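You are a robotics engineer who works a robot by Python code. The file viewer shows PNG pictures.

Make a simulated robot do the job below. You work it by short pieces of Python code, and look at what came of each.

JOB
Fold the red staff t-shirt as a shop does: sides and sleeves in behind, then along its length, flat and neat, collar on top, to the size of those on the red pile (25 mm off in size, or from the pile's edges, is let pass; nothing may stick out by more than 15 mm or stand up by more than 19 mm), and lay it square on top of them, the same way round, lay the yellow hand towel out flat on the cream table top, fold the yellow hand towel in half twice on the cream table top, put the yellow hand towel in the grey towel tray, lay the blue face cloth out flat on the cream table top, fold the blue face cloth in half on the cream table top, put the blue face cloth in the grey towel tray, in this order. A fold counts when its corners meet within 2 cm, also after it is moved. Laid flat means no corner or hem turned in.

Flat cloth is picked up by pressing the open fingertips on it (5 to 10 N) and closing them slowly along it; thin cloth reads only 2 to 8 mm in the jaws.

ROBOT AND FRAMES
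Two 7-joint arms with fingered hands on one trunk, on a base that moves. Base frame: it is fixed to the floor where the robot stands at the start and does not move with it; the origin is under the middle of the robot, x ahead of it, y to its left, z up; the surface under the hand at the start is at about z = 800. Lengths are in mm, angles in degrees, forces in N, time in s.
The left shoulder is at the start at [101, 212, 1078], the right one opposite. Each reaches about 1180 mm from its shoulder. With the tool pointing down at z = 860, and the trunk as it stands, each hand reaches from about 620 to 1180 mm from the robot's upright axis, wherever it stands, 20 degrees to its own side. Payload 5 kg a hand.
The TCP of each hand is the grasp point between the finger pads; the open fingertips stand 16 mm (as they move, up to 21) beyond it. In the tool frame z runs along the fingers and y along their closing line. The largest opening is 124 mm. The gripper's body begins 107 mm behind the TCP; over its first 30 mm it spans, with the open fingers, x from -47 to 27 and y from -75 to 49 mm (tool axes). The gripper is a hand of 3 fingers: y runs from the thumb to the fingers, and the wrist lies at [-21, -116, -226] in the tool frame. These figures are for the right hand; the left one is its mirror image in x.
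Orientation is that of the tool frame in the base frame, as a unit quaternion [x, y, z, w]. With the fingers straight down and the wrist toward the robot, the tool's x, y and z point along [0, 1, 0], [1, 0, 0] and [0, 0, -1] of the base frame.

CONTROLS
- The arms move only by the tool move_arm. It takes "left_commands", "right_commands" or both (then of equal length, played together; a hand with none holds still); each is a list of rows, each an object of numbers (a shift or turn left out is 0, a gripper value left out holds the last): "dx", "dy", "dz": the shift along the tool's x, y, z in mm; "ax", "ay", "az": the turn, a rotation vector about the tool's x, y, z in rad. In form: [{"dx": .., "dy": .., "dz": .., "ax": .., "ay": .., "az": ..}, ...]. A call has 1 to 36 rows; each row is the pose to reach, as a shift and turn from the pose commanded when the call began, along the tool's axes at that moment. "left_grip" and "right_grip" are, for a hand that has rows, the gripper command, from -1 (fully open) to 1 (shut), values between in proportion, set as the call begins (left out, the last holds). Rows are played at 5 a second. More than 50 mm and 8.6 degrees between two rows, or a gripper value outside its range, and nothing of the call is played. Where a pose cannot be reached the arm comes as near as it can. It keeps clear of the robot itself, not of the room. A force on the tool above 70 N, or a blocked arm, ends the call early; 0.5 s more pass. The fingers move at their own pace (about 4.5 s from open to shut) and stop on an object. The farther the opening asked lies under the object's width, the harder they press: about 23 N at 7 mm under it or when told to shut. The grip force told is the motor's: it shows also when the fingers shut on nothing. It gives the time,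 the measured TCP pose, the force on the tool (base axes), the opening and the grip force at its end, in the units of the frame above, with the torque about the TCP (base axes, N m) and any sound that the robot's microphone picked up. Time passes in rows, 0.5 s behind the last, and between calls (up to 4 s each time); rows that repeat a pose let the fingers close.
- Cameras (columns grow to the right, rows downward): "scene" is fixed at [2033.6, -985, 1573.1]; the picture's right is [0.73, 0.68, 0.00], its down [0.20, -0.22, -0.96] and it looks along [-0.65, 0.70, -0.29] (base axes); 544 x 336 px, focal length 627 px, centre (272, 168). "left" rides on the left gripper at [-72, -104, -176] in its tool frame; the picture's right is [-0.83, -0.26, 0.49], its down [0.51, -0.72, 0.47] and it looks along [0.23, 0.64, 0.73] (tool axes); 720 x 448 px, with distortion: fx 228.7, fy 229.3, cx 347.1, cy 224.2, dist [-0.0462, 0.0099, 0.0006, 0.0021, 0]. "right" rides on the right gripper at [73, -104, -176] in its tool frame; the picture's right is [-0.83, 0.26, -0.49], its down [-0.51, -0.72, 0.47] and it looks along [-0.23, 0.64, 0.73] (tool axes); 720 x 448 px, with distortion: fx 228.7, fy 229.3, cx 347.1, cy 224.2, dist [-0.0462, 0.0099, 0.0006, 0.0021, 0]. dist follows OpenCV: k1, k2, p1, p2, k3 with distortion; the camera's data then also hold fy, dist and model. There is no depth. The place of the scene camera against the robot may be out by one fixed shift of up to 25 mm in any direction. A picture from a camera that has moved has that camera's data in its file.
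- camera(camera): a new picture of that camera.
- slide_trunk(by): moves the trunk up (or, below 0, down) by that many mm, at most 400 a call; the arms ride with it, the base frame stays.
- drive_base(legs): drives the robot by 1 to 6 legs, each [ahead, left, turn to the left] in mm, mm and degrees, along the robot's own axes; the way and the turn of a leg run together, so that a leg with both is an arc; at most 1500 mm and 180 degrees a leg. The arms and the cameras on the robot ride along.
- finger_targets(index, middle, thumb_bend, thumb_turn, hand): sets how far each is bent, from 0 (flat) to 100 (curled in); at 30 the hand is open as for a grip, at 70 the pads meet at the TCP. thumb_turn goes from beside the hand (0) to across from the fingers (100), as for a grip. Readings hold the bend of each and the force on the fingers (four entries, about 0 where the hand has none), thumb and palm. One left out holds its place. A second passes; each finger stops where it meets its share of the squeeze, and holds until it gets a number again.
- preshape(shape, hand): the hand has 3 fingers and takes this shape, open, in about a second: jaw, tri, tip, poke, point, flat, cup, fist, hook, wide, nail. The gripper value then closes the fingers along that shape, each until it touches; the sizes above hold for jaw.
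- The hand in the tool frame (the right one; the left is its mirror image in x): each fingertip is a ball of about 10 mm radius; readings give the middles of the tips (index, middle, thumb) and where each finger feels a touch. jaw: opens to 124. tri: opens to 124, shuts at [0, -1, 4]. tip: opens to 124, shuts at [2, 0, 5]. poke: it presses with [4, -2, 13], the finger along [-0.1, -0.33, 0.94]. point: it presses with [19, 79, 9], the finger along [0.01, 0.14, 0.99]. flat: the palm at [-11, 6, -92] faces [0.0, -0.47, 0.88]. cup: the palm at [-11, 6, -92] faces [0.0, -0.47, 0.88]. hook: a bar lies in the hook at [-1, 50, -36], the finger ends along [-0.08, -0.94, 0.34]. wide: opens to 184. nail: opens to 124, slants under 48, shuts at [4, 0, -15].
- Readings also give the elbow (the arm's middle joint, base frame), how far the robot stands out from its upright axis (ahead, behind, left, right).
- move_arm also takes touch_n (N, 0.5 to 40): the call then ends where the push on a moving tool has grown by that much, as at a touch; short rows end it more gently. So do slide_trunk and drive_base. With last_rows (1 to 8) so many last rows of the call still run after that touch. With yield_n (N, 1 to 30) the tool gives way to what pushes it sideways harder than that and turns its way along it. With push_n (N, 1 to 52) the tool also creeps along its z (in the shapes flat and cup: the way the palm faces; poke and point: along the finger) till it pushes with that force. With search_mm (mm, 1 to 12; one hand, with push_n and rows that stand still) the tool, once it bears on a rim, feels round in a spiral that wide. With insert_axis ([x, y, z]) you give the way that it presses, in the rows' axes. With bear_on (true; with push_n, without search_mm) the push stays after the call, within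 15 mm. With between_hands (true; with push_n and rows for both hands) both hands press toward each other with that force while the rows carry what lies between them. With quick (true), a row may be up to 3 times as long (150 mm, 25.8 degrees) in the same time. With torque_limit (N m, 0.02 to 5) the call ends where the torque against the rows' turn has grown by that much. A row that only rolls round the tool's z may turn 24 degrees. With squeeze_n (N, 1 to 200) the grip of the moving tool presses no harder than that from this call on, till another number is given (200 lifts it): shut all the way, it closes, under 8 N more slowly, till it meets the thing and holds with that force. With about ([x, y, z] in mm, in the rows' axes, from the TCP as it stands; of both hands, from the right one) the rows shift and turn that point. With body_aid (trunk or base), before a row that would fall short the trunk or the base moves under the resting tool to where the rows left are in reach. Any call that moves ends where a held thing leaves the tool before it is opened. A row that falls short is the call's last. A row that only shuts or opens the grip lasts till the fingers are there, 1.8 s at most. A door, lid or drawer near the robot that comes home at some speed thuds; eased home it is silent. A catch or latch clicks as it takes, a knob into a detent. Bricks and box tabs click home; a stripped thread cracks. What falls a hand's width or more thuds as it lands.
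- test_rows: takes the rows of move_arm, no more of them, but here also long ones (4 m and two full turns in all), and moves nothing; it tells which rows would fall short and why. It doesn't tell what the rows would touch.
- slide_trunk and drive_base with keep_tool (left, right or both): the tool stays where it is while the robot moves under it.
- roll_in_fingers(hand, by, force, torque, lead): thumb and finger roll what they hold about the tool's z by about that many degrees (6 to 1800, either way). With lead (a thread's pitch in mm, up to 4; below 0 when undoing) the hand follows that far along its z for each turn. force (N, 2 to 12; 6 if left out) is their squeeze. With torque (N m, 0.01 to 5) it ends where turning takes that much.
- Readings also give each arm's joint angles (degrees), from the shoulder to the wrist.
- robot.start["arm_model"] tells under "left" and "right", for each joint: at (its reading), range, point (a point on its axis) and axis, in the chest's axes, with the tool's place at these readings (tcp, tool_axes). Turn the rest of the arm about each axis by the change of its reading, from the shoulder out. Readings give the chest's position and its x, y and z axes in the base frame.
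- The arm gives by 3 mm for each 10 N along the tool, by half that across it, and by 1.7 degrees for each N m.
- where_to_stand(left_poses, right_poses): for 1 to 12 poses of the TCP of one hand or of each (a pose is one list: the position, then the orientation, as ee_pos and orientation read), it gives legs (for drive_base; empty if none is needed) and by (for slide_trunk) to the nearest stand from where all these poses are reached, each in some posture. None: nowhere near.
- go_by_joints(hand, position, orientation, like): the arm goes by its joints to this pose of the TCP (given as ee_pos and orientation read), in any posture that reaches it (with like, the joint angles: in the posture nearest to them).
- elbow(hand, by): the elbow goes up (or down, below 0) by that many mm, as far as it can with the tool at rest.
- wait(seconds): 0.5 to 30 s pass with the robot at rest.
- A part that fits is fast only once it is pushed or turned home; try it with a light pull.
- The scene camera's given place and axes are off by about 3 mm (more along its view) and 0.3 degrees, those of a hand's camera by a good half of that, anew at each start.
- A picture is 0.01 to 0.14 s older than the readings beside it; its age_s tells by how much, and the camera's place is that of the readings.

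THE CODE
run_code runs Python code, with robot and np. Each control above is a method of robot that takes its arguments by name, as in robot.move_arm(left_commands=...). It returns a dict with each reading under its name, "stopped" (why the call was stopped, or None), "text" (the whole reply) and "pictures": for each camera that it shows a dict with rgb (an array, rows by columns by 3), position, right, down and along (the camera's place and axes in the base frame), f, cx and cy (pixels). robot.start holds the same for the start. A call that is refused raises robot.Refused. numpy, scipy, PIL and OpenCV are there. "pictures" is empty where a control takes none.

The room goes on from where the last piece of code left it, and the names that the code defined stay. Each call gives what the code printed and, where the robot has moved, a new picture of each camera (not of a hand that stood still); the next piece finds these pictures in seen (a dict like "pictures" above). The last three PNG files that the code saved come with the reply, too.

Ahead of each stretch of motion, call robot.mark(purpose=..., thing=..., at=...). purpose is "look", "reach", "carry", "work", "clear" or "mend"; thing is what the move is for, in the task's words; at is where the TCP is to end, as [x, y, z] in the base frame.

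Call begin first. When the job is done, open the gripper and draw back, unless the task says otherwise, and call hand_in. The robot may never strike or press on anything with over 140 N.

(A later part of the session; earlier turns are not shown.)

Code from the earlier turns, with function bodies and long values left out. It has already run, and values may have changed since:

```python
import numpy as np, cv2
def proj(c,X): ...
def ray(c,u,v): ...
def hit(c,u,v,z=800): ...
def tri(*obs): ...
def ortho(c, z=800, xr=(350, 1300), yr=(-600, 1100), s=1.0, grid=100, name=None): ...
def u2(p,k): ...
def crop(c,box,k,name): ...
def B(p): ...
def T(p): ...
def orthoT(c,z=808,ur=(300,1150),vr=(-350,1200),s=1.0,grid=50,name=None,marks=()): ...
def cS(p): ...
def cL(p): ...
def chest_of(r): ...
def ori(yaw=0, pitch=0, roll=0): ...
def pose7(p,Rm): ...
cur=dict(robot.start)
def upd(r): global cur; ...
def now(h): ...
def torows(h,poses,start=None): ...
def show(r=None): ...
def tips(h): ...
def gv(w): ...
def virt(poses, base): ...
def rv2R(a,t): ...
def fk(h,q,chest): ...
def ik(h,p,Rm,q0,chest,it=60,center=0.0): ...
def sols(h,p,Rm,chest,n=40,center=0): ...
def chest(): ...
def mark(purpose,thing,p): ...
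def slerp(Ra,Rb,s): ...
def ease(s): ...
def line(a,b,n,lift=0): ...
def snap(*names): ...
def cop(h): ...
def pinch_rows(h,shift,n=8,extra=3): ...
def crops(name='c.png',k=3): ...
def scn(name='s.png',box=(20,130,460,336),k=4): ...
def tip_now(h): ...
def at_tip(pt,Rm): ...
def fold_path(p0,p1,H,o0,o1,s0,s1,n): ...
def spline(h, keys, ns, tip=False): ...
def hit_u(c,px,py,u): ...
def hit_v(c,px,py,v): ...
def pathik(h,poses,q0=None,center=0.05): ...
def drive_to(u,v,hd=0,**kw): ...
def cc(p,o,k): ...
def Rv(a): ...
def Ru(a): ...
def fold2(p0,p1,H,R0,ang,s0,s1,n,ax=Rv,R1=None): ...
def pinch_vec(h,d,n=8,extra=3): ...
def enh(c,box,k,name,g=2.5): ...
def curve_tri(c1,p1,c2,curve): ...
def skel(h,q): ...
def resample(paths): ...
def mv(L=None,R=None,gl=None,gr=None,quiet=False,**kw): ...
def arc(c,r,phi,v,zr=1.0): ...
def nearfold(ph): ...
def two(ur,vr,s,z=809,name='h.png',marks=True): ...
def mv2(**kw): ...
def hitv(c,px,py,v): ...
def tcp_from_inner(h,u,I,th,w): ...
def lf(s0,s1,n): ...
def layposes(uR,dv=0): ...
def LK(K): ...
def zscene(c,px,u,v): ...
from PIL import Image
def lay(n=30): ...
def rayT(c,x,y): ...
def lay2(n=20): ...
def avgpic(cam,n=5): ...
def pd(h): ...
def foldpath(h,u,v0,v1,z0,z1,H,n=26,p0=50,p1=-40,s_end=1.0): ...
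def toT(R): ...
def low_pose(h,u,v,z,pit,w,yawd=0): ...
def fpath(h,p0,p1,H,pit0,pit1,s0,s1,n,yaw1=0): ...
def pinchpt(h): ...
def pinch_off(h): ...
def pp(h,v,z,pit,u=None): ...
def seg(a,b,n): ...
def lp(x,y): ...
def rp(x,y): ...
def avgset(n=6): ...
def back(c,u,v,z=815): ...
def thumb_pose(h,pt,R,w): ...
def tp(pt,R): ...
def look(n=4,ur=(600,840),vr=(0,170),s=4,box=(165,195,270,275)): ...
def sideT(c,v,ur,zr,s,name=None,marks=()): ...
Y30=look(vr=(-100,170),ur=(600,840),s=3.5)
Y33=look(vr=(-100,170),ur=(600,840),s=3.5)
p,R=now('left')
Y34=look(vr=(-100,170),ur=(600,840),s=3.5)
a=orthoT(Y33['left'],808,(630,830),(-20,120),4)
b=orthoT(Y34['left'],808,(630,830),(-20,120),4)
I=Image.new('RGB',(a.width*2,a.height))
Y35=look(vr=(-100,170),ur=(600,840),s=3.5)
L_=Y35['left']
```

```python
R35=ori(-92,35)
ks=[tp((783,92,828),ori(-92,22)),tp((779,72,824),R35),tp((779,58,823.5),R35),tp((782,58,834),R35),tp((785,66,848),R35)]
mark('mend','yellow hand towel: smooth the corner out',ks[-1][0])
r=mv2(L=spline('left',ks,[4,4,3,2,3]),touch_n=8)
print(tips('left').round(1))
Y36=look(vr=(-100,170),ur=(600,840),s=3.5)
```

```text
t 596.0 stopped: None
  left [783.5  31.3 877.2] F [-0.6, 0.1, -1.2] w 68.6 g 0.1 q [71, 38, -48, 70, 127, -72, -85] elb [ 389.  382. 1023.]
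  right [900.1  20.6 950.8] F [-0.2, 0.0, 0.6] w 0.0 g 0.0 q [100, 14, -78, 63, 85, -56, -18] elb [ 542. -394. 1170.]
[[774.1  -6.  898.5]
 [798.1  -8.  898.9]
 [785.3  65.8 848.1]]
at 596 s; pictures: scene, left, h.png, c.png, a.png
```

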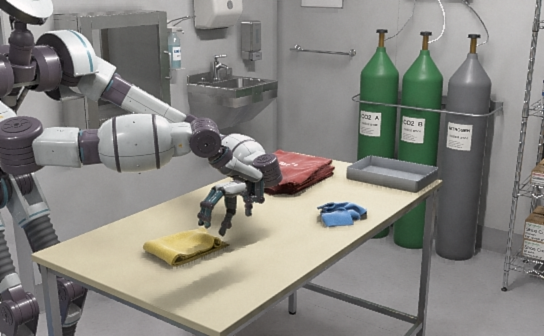

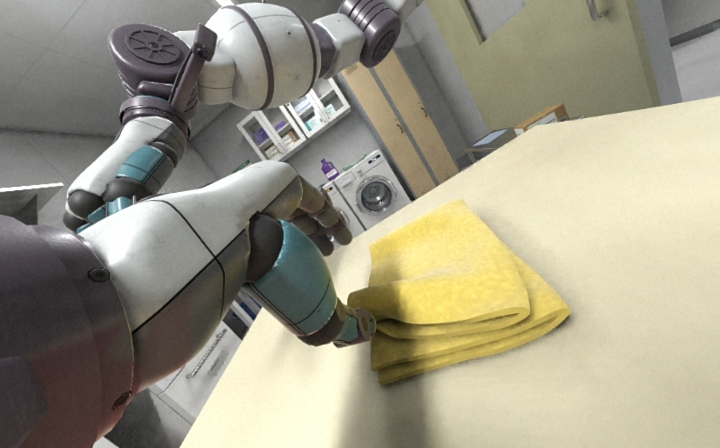

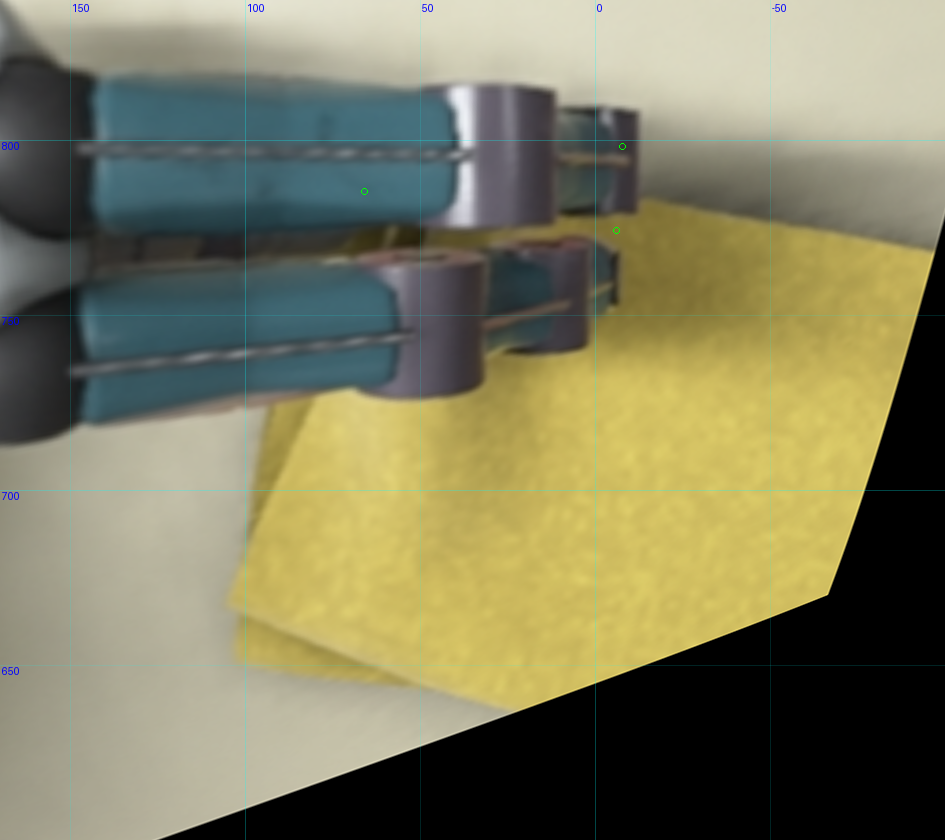

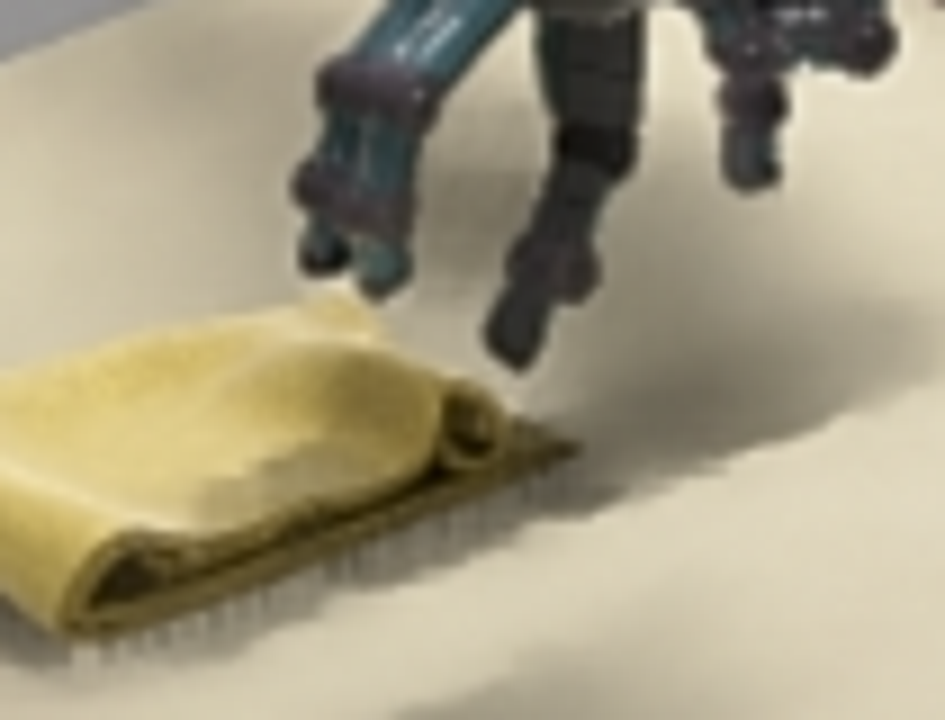

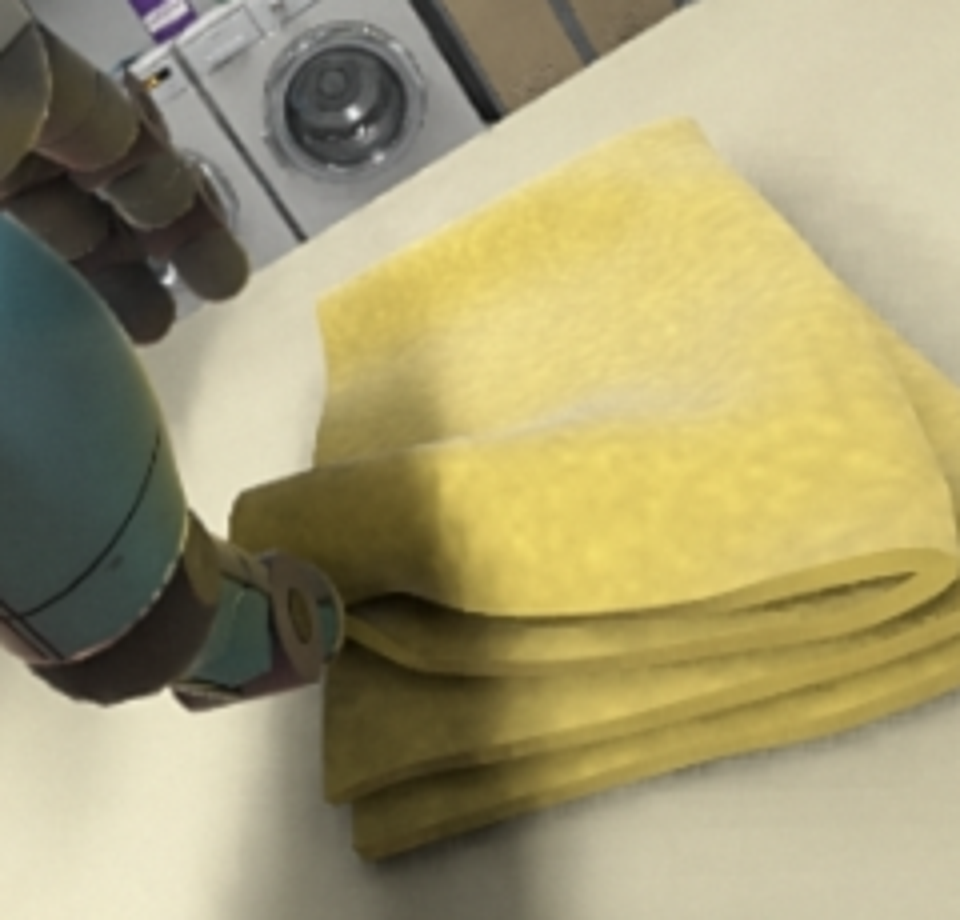

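```python
def poke_pose(pt,R):
    off=np.array(cur['right_fingertips'][0]); return (np.array(pt,float)-toT(R)@off,R)
for yaw,pit in [(0,-25),(0,-35),(15,-35),(15,-42),(0,-42),(25,-35)]:
    R=ori(yaw,pit); ps=[poke_pose(p_,R) for p_ in [(840,35,850),(790,35,824),(790,95,830)]]
    t=robot.test_rows(right_commands=torows('right',ps))['text']; print(yaw,pit,(toT(R)@np.array([-.1,-.33,.94])).round(2),t[:200].replace('\n',' | '))
print([(j['range']) for j in robot.start['arm_model']['right']['joints']] if 'joints' in robot.start['arm_model']['right'] else robot.start['arm_model']['right'])
crop(Y36['scene'],(200,225,240,255),24,'c.png')
```

```text
0 -25 [-0.7  -0.1  -0.71] every row is in reach | right fingertips at the last pose, as now bent (base frame): [[771.0, 193.0, 831.0], [783.0, 179.0, 895.0], [812.0, 250.0, 858.0]]
0 -35 [-0.81 -0.1  -0.58] every row is in reach | right fingertips at the last pose, as now bent (base frame): [[771.0, 193.0, 831.0], [794.0, 181.0, 893.0], [816.0, 250.0, 850.0]]
15 -35 [-0.76 -0.31 -0.58] every row is in reach | right fingertips at the last pose, as now bent (base frame): [[771.0, 193.0, 831.0], [797.0, 187.0, 893.0], [800.0, 260.0, 849.0]]
15 -42 [-0.82 -0.32 -0.48] every row is in reach | right fingertips at the last pose, as now bent (base frame): [[771.0, 193.0, 831.0], [804.0, 190.0, 890.0], [802.0, 261.0, 843.0]]
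0 -42 [-0.87 -0.1  -0.48] every row is in reach | right fingertips at the last pose, as now bent (base frame): [[771.0, 193.0, 831.0], [802.0, 182.0, 890.0], [818.0, 250.0, 843.0]]
25 -35 [-0.69 -0.43 -0.58] every row is in reach | right fingertips at the last pose, as now bent (base frame): [[771.0, 193.0, 831.0], [797.0, 191.0, 893.0], [788.0, 264.0, 849.0]]
{'at': [148.16, 19.44, -83.92, 114.15, 77.27, -96.51, 93.03], 'range': [[-66.0, 170.0], [-23.0, 147.0], [-147.0, 147.0], [2.0, 144.0], [-164.0, 164.0], [-115.0, 115.0], [-172.0, 172.0]], 'point': [[20.0, -127.9, 0.0], [20.0, -211.7, 0.0], [91.4, -259.5, 115.0], [261.0, -337.3, 395.3], [260.7, -194.3, 423.7], [222.8, 103.5, 417.6], [275.5, 103.6, 401.9]], 'axis': [[0.0, -1.0, 0.0], [0.8495, 0.0, -0.5275], [0.4974, -0.3329, 0.8011], [-0.8634, -0.0998, 0.4946], [-0.1262, 0.9918, -0.0201], [0.2864, 0.0559, 0.9565], [0.958, 0.0018, -0.2869]], 'slides': [False, False, False, False, False, False, False], 'tcp': [449.6, 125.2, 304.5], 'tool_axes': [[-0.0026, 1.0, -0.0024], [0.8057, 0.0035, 0.5924], [0.5924, -0.0004, -0.8057]]}
at 596 s; pictures: scene, c.png
```

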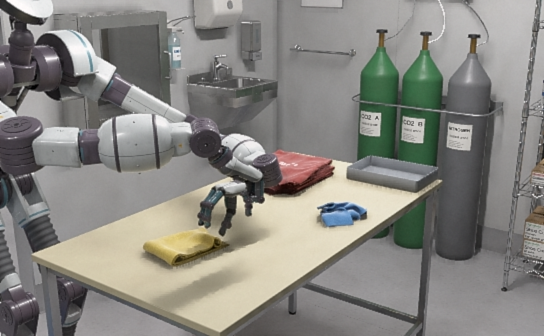

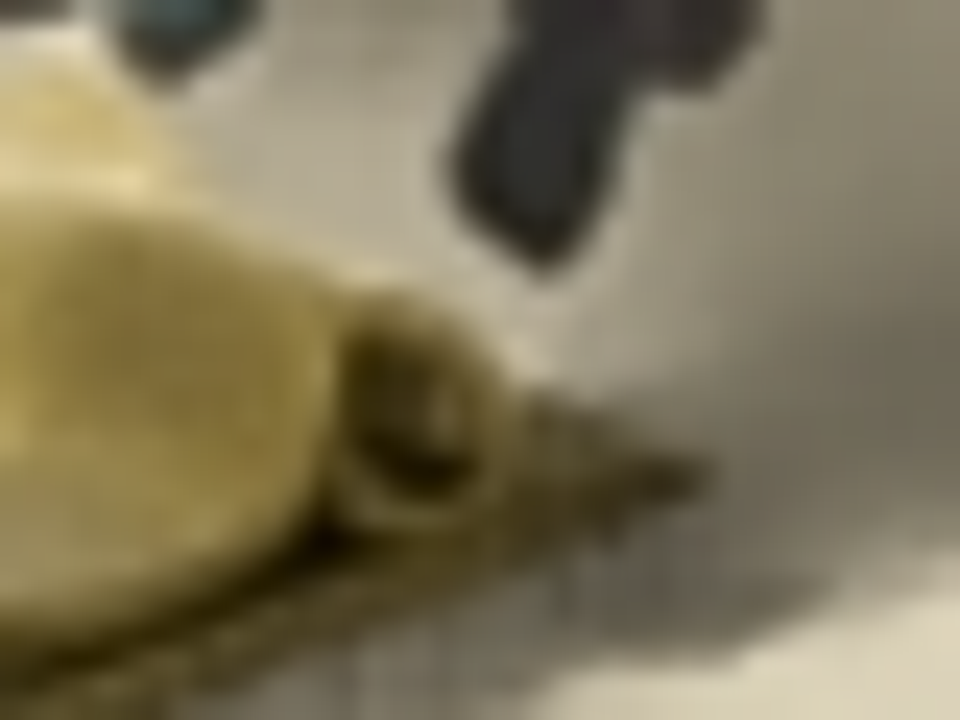

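```python
def hitu(c,x,y,u):
    o,d=rayT(c,x,y); return o+d*(u-o[0])/d[0]
S_=Y36['scene']
for n,(x,y) in dict(centre=(420,410),back=(335,400),front=(500,420),top=(410,305),floor=(420,520),c3=(710,475)).items():
    print(n,[hitu(S_,200+x/24,225+y/24,u).round(0) for u in (785,792,799)])
Rl=ori(-92,32); Rr=ori(0,-35)
PL=(np.array([715,-8,834.]),Rl)
Lp=spline('left',[((750,25,890),ori(-92,34)),((720,0,862),Rl),PL],[4,4,4])
PR=poke_pose((835,35,845),Rr)
Rp=spline('right',[((885,20,915),ori(30,-18)),PR],[6,6])
print(robot.test_rows(left_commands=torows('left',Lp),right_commands=torows('right',Rp))['text'][:400])
```

```text
centre [array([785.,  36., 831.]), array([792.,  28., 835.]), array([799.,  20., 840.])]
back [array([785.,  20., 838.]), array([792.,  12., 842.]), array([799.,   4., 847.])]
front [array([785.,  50., 824.]), array([792.,  42., 829.]), array([799.,  34., 834.])]
top [array([785.,  34., 845.]), array([792.,  26., 850.]), array([799.,  18., 854.])]
floor [array([785.,  35., 816.]), array([792.,  27., 821.]), array([799.,  19., 826.])]
c3 [array([785.,  90., 803.]), array([792.,  81., 807.]), array([799.,  73., 812.])]
every row is in reach
left fingertips at the last pose, as now bent (base frame): [[706.0, 42.0, 853.0], [730.0, 44.0, 853.0], [707.0, 118.0, 807.0]]
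right fingertips at the last pose, as now bent (base frame): [[823.0, 139.0, 846.0], [847.0, 127.0, 908.0], [869.0, 196.0, 864.0]]
at 596 s; pictures: scene
```

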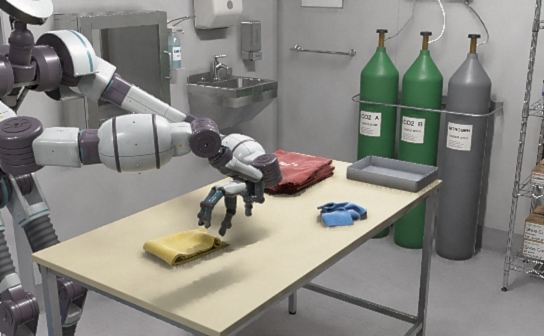

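```python
mark('mend','yellow hand towel: smooth the corner out',PR[0])
Lp=spline('left',[((755,22,895),ori(-92,34)),((718,-6,868),Rl)],[6,7])
Rp=spline('right',[((890,20,920),ori(32,-16)),PR],[6,7])
r=mv2(L=Lp,R=Rp,gl=gv(4),touch_n=8)
print(tips('left').round(1))
r=mv(L=spline('left',[((715,-12,829),Rl)],[6]),touch_n=2.5)
print(tips('left').round(1),tips('right').round(1))
Y37=look(vr=(-100,170),ur=(640,880),s=3.5)
```

```text
t 601.7 stopped: None
  left [717.8  -5.7 868. ] F [-0.9, 0.0, -0.9] w 2.5 g 0.0 q [66, 42, -50, 85, 123, -63, -78] elb [ 352.  411. 1014.]
  right [826.9  33.2 859.5] F [0.3, 0.5, 1.3] w 0.0 g 0.1 q [101, 2, -87, 52, 77, -82, 49] elb [ 548. -298. 1166.]
[[709.2 -18.4 870.5]
 [733.2 -18.7 869.7]
 [717.7   3.7 857.7]]
t 604.0 stopped: stopped in row 6 (left hand): the force on the tool changed by as much as was asked; the commanded pose now lies on the row's line, as far along as the tool got
  left [716.3 -11.1 836.3] F [-0.3, -0.6, 0.7] w 5.3 g 0.0 q [65, 41, -51, 83, 123, -63, -81] elb [ 350.  402. 1003.]
  right [827.   33.  859.3] F [0.3, 0.6, 1.3] w 0.0 g 0.0 q [101, 2, -87, 51, 77, -82, 49] elb [ 548. -298. 1167.]
!! stopped in row 6 (left hand): the force on the tool changed by as much as was asked; the commanded pose now lies on the row's line, as far along as the tool got []
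[[707.6 -23.8 838.8]
 [731.6 -24.  838. ]
 [716.5  -2.9 826.6]] [[833.   36.7 847.2]
 [855.4  19.7 907.8]
 [893.3  91.2 869.4]]
at 604 s; pictures: scene, right, left, h.png, c.png, a.png
```

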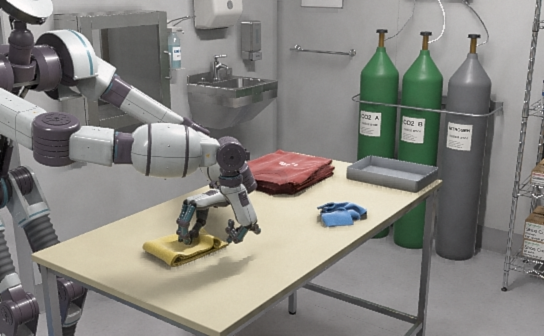

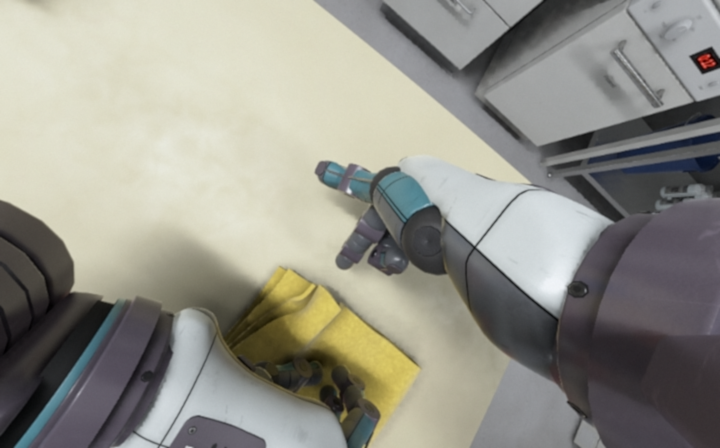

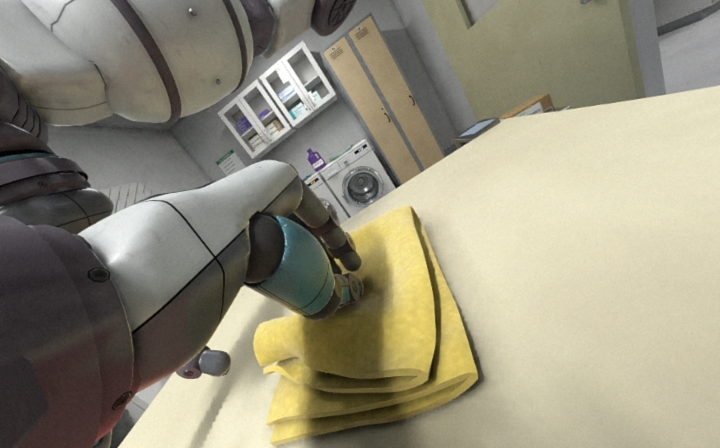

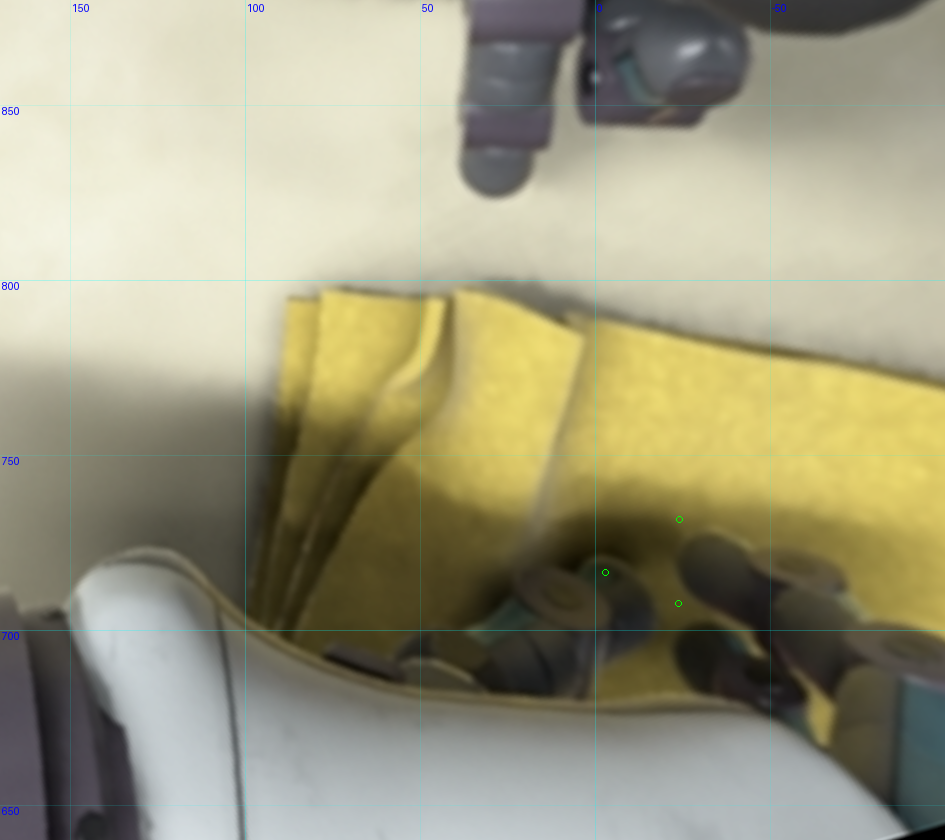

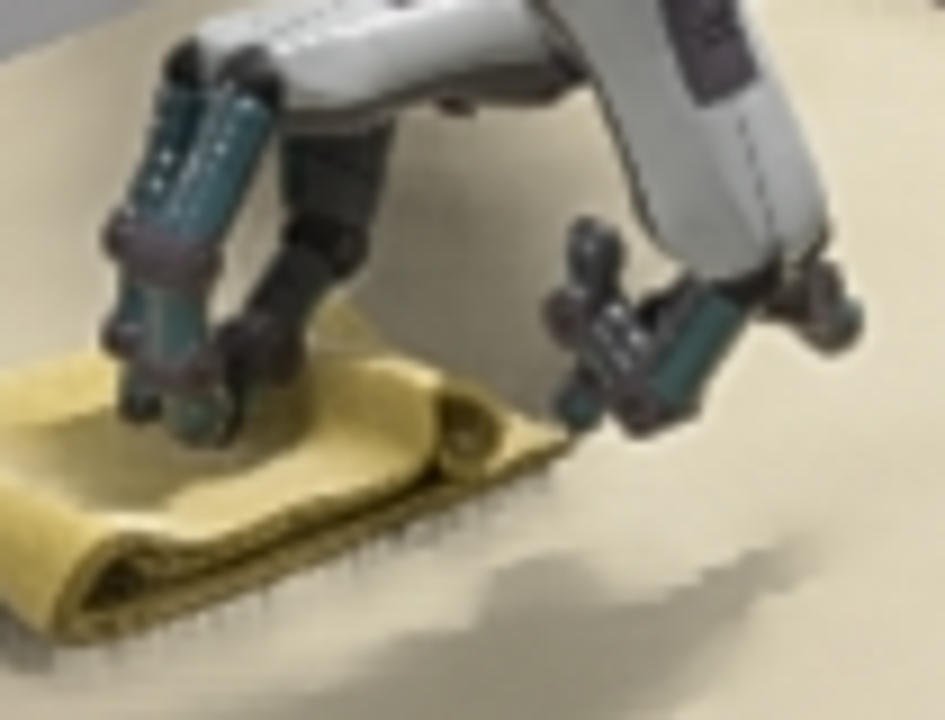

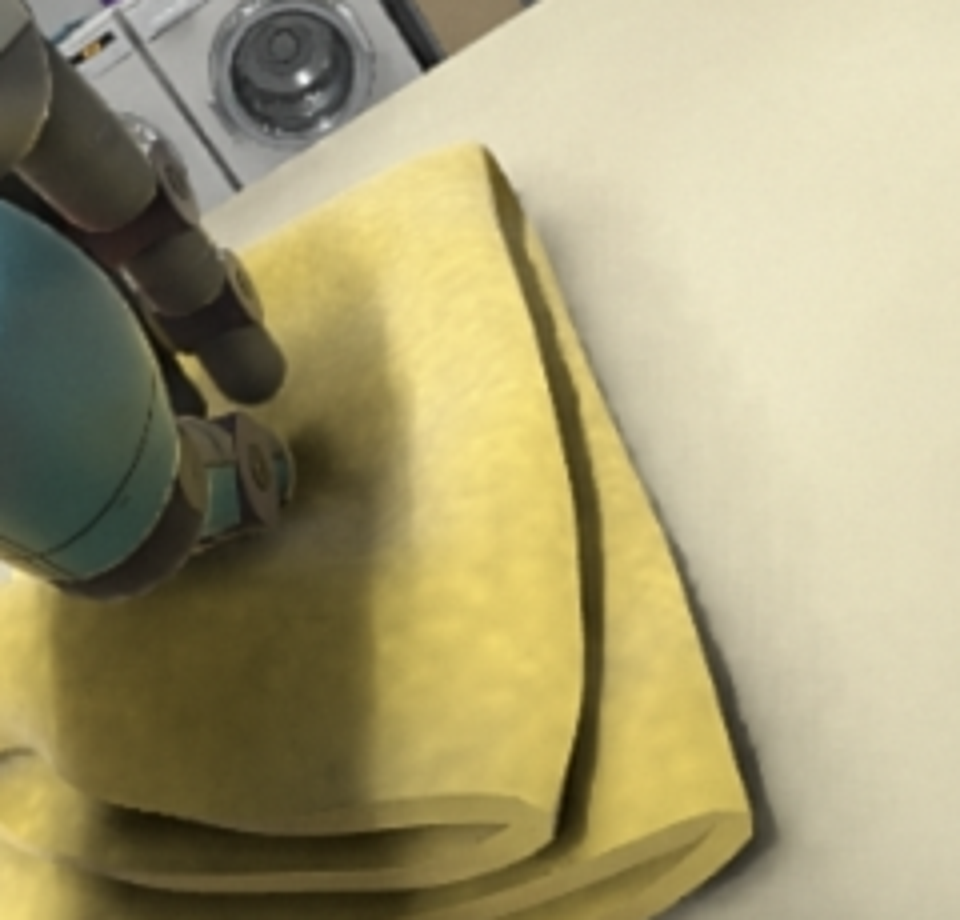

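```python
crop(Y37['left'],(235,305,345,448),7,'a.png'); crop(Y37['right'],(255,255,355,345),10,'h.png'); crop(Y37['scene'],(200,225,240,255),24,'c.png')
print(T(Y37['left']['position']),T(Y37['right']['position']))
```

```text
[650.14453471 173.28166083 931.        ] [ 842.61836685  104.31446614 1064.2       ]
at 604 s; pictures: a.png, h.png, c.png
```

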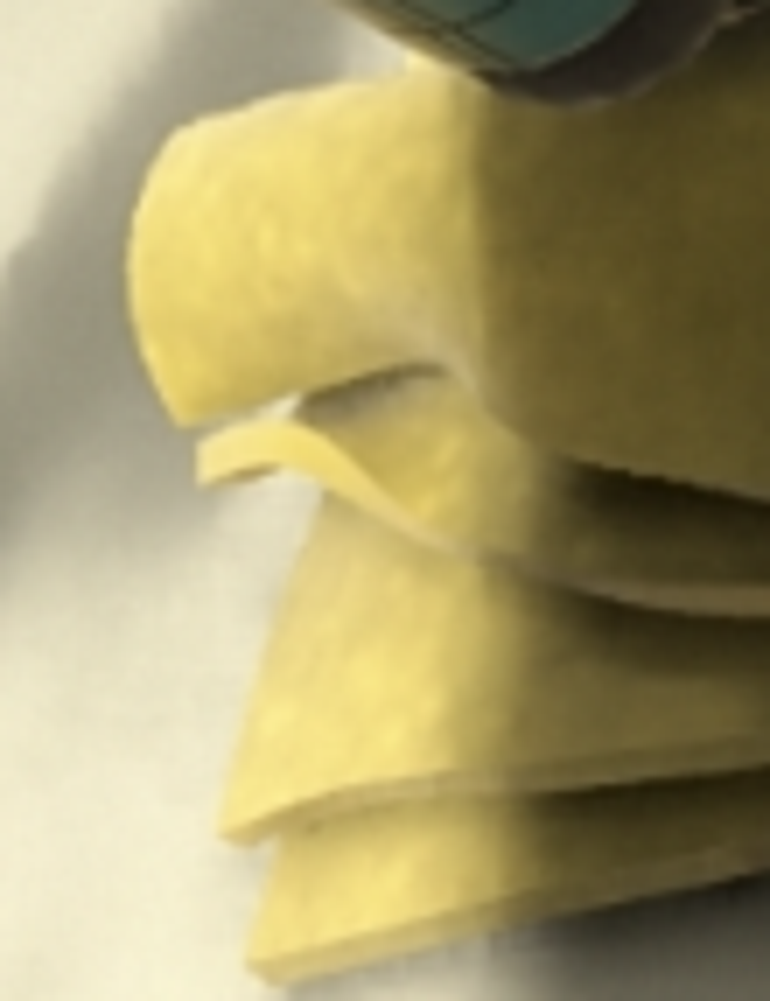

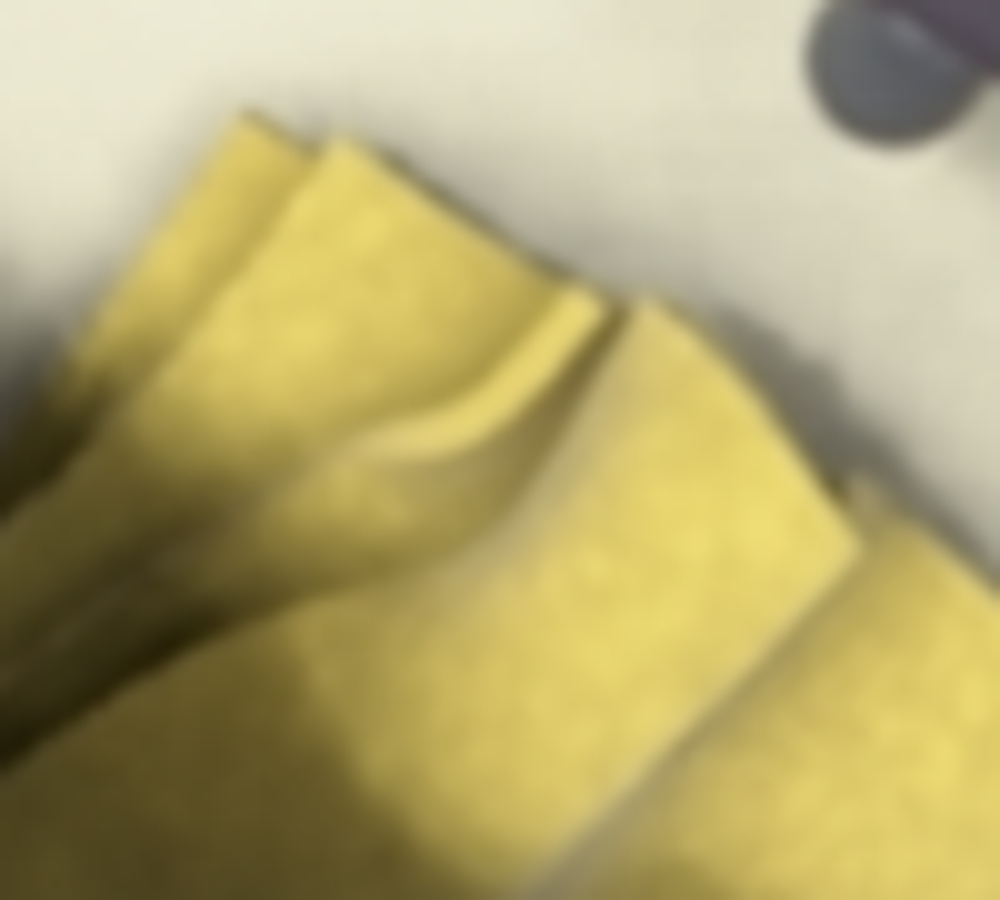

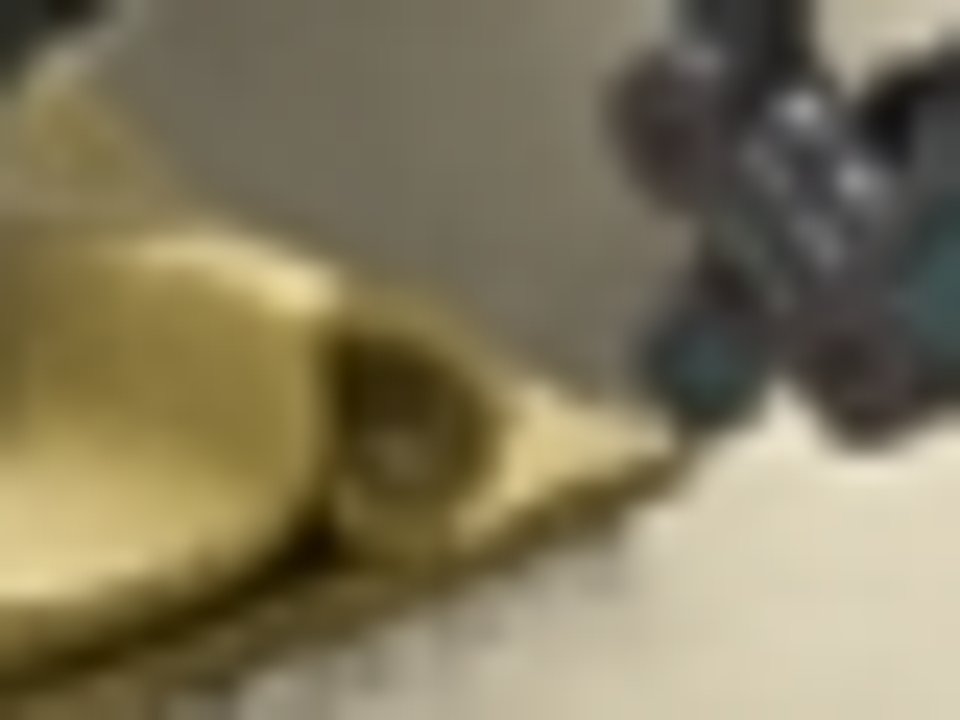

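```python
L_,R_,S_=Y37['left'],Y37['right'],Y37['scene']
for n,l,r_ in [('2nd',(263.1,372.1),(313.7,284.5)),('top',(261,366.1),(319,284.8)),('crest',(260.4,323.6),(340.8,309.7)),('3rd',(267.5,424.5),(288.5,268.7)),('bot',(272,444),(279.5,266.5))]:
    X,res=tri((L_,*l),(R_,*r_)); X=T(X); print(n,X.round(1),res,'right-only at that z',T(hit(R_,*r_,X[2])).round(1))
print('tip seen by left',hitu(L_,219,363,833+0).round(1), 'by scene',hitu(S_,200+700/24,225+365/24,833).round(1), tips('right')[0])
print('centre',[hitu(S_,200+415/24,225+430/24,u).round(0) for u in (788,795)])
```

```text
2nd [797.9  49.6 828.9] [np.float64(1.5), np.float64(1.5)] right-only at that z [797.1  48.3 828.9]
top [800.5  45.  831. ] [np.float64(1.4), np.float64(1.4)] right-only at that z [799.7  43.8 831. ]
crest [793.8  20.2 852. ] [np.float64(2.4), np.float64(2.4)] right-only at that z [792.2  18.  852. ]
3rd [796.6  78.2 811.4] [np.float64(1.1), np.float64(1.1)] right-only at that z [796.1  77.2 811.4]
bot [793.2  87.5 806. ] [np.float64(1.4), np.float64(1.4)] right-only at that z [792.7  86.3 806. ]
tip seen by left [833.   42.9 849. ] by scene [833.   31.2 850.6] [833.00531014  36.69455617 847.18725315]
centre [array([788.,  31., 830.]), array([795.,  23., 835.])]
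at 604 s; pictures: none, as the robot has not moved
```

```python
ks=[poke_pose(p_,Rr) for p_ in [(812,31,836),(795,31,831),(783,32,829)]]
mark('mend','yellow hand towel: smooth the corner out',poke_pose((785,100,830),Rr)[0])
r=mv2(R=spline('right',ks,[3,3,2]),touch_n=6)
Y38=look(vr=(-100,170),ur=(640,880),s=3.5); crop(Y38['left'],(225,305,345,448),7,'a.png'); print(tips('right')[0])
```

```text
t 606.6 stopped: None
  left [716.1 -10.7 836.6] F [-0.5, -0.9, 1.6] w 4.2 g 0.1 q [65, 41, -51, 83, 123, -63, -81] elb [ 350.  402. 1003.]
  right [777.2  28.  841.4] F [0.3, 0.6, 1.2] w 0.0 g 0.1 q [98, 7, -88, 64, 74, -83, 57] elb [ 543. -339. 1149.]
[783.20948527  31.62251307 829.23033499]
at 607 s; pictures: scene, right, h.png, c.png, a.png
```

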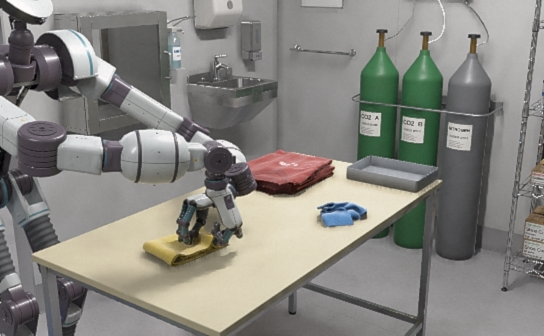

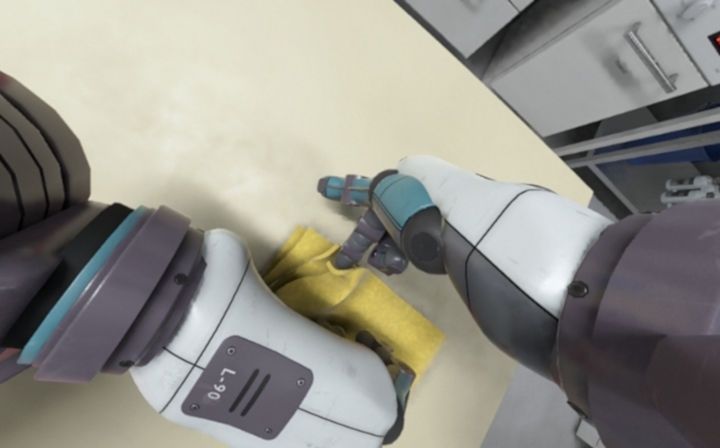

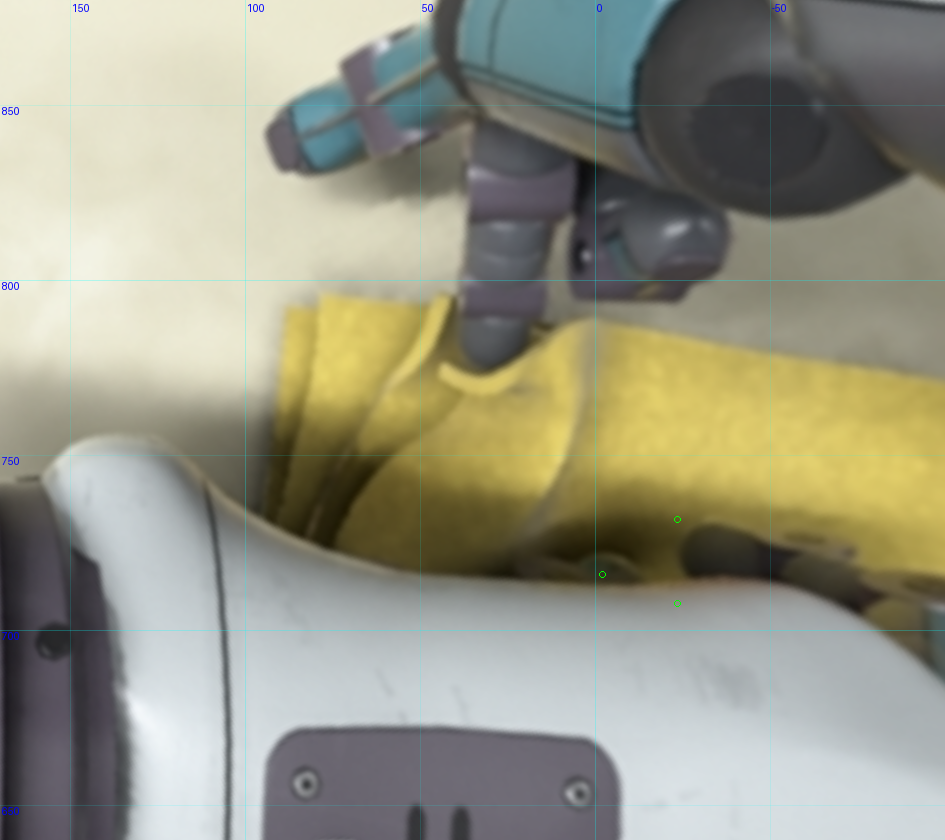

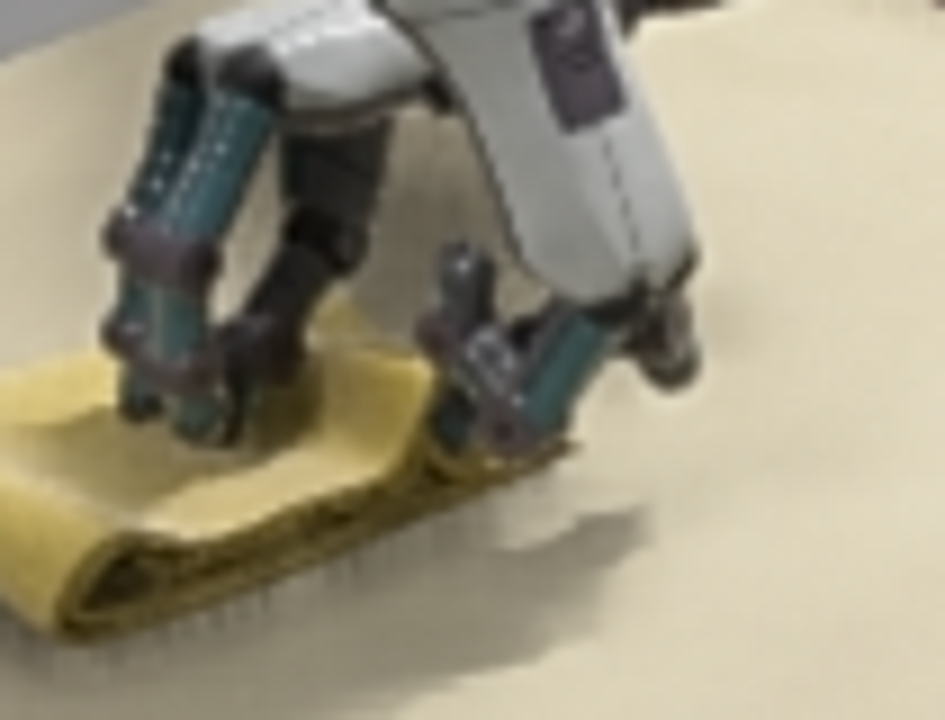

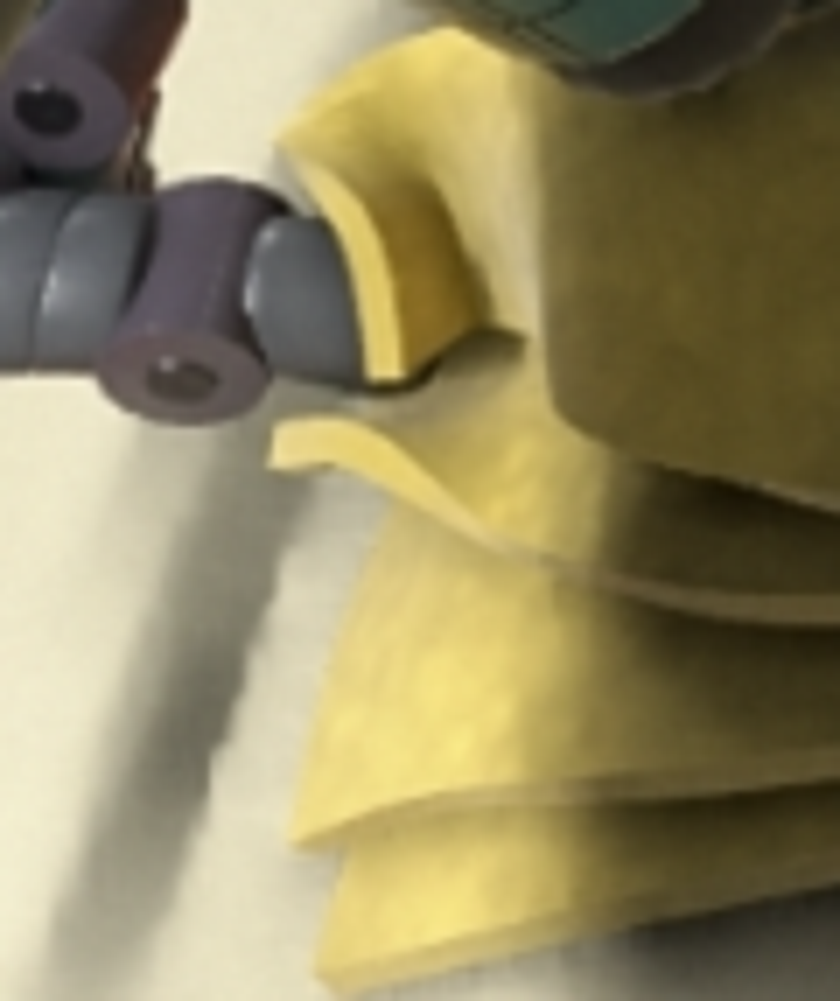

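```python
ks=[poke_pose(p_,Rr) for p_ in [(786,55,829),(789,78,829),(791,100,830)]]
r=mv2(R=spline('right',ks,[4,4,4]),touch_n=6)
Y39=look(vr=(-100,170),ur=(640,880),s=3.5); crop(Y39['left'],(205,305,345,448),7,'a.png'); print(tips('right')[0])
```

```text
t 610.1 stopped: None
  left [716.1 -10.7 836.8] F [-0.8, -0.1, 1.4] w 3.4 g 0.1 q [65, 41, -51, 83, 123, -63, -81] elb [ 350.  402. 1003.]
  right [785.2  96.5 842.4] F [0.4, 0.6, 1.2] w 0.0 g 0.1 q [99, -1, -88, 54, 74, -82, 56] elb [ 543. -266. 1153.]
[790.38671179  99.43245392 830.40737986]
at 610 s; pictures: scene, right, h.png, c.png, a.png
```

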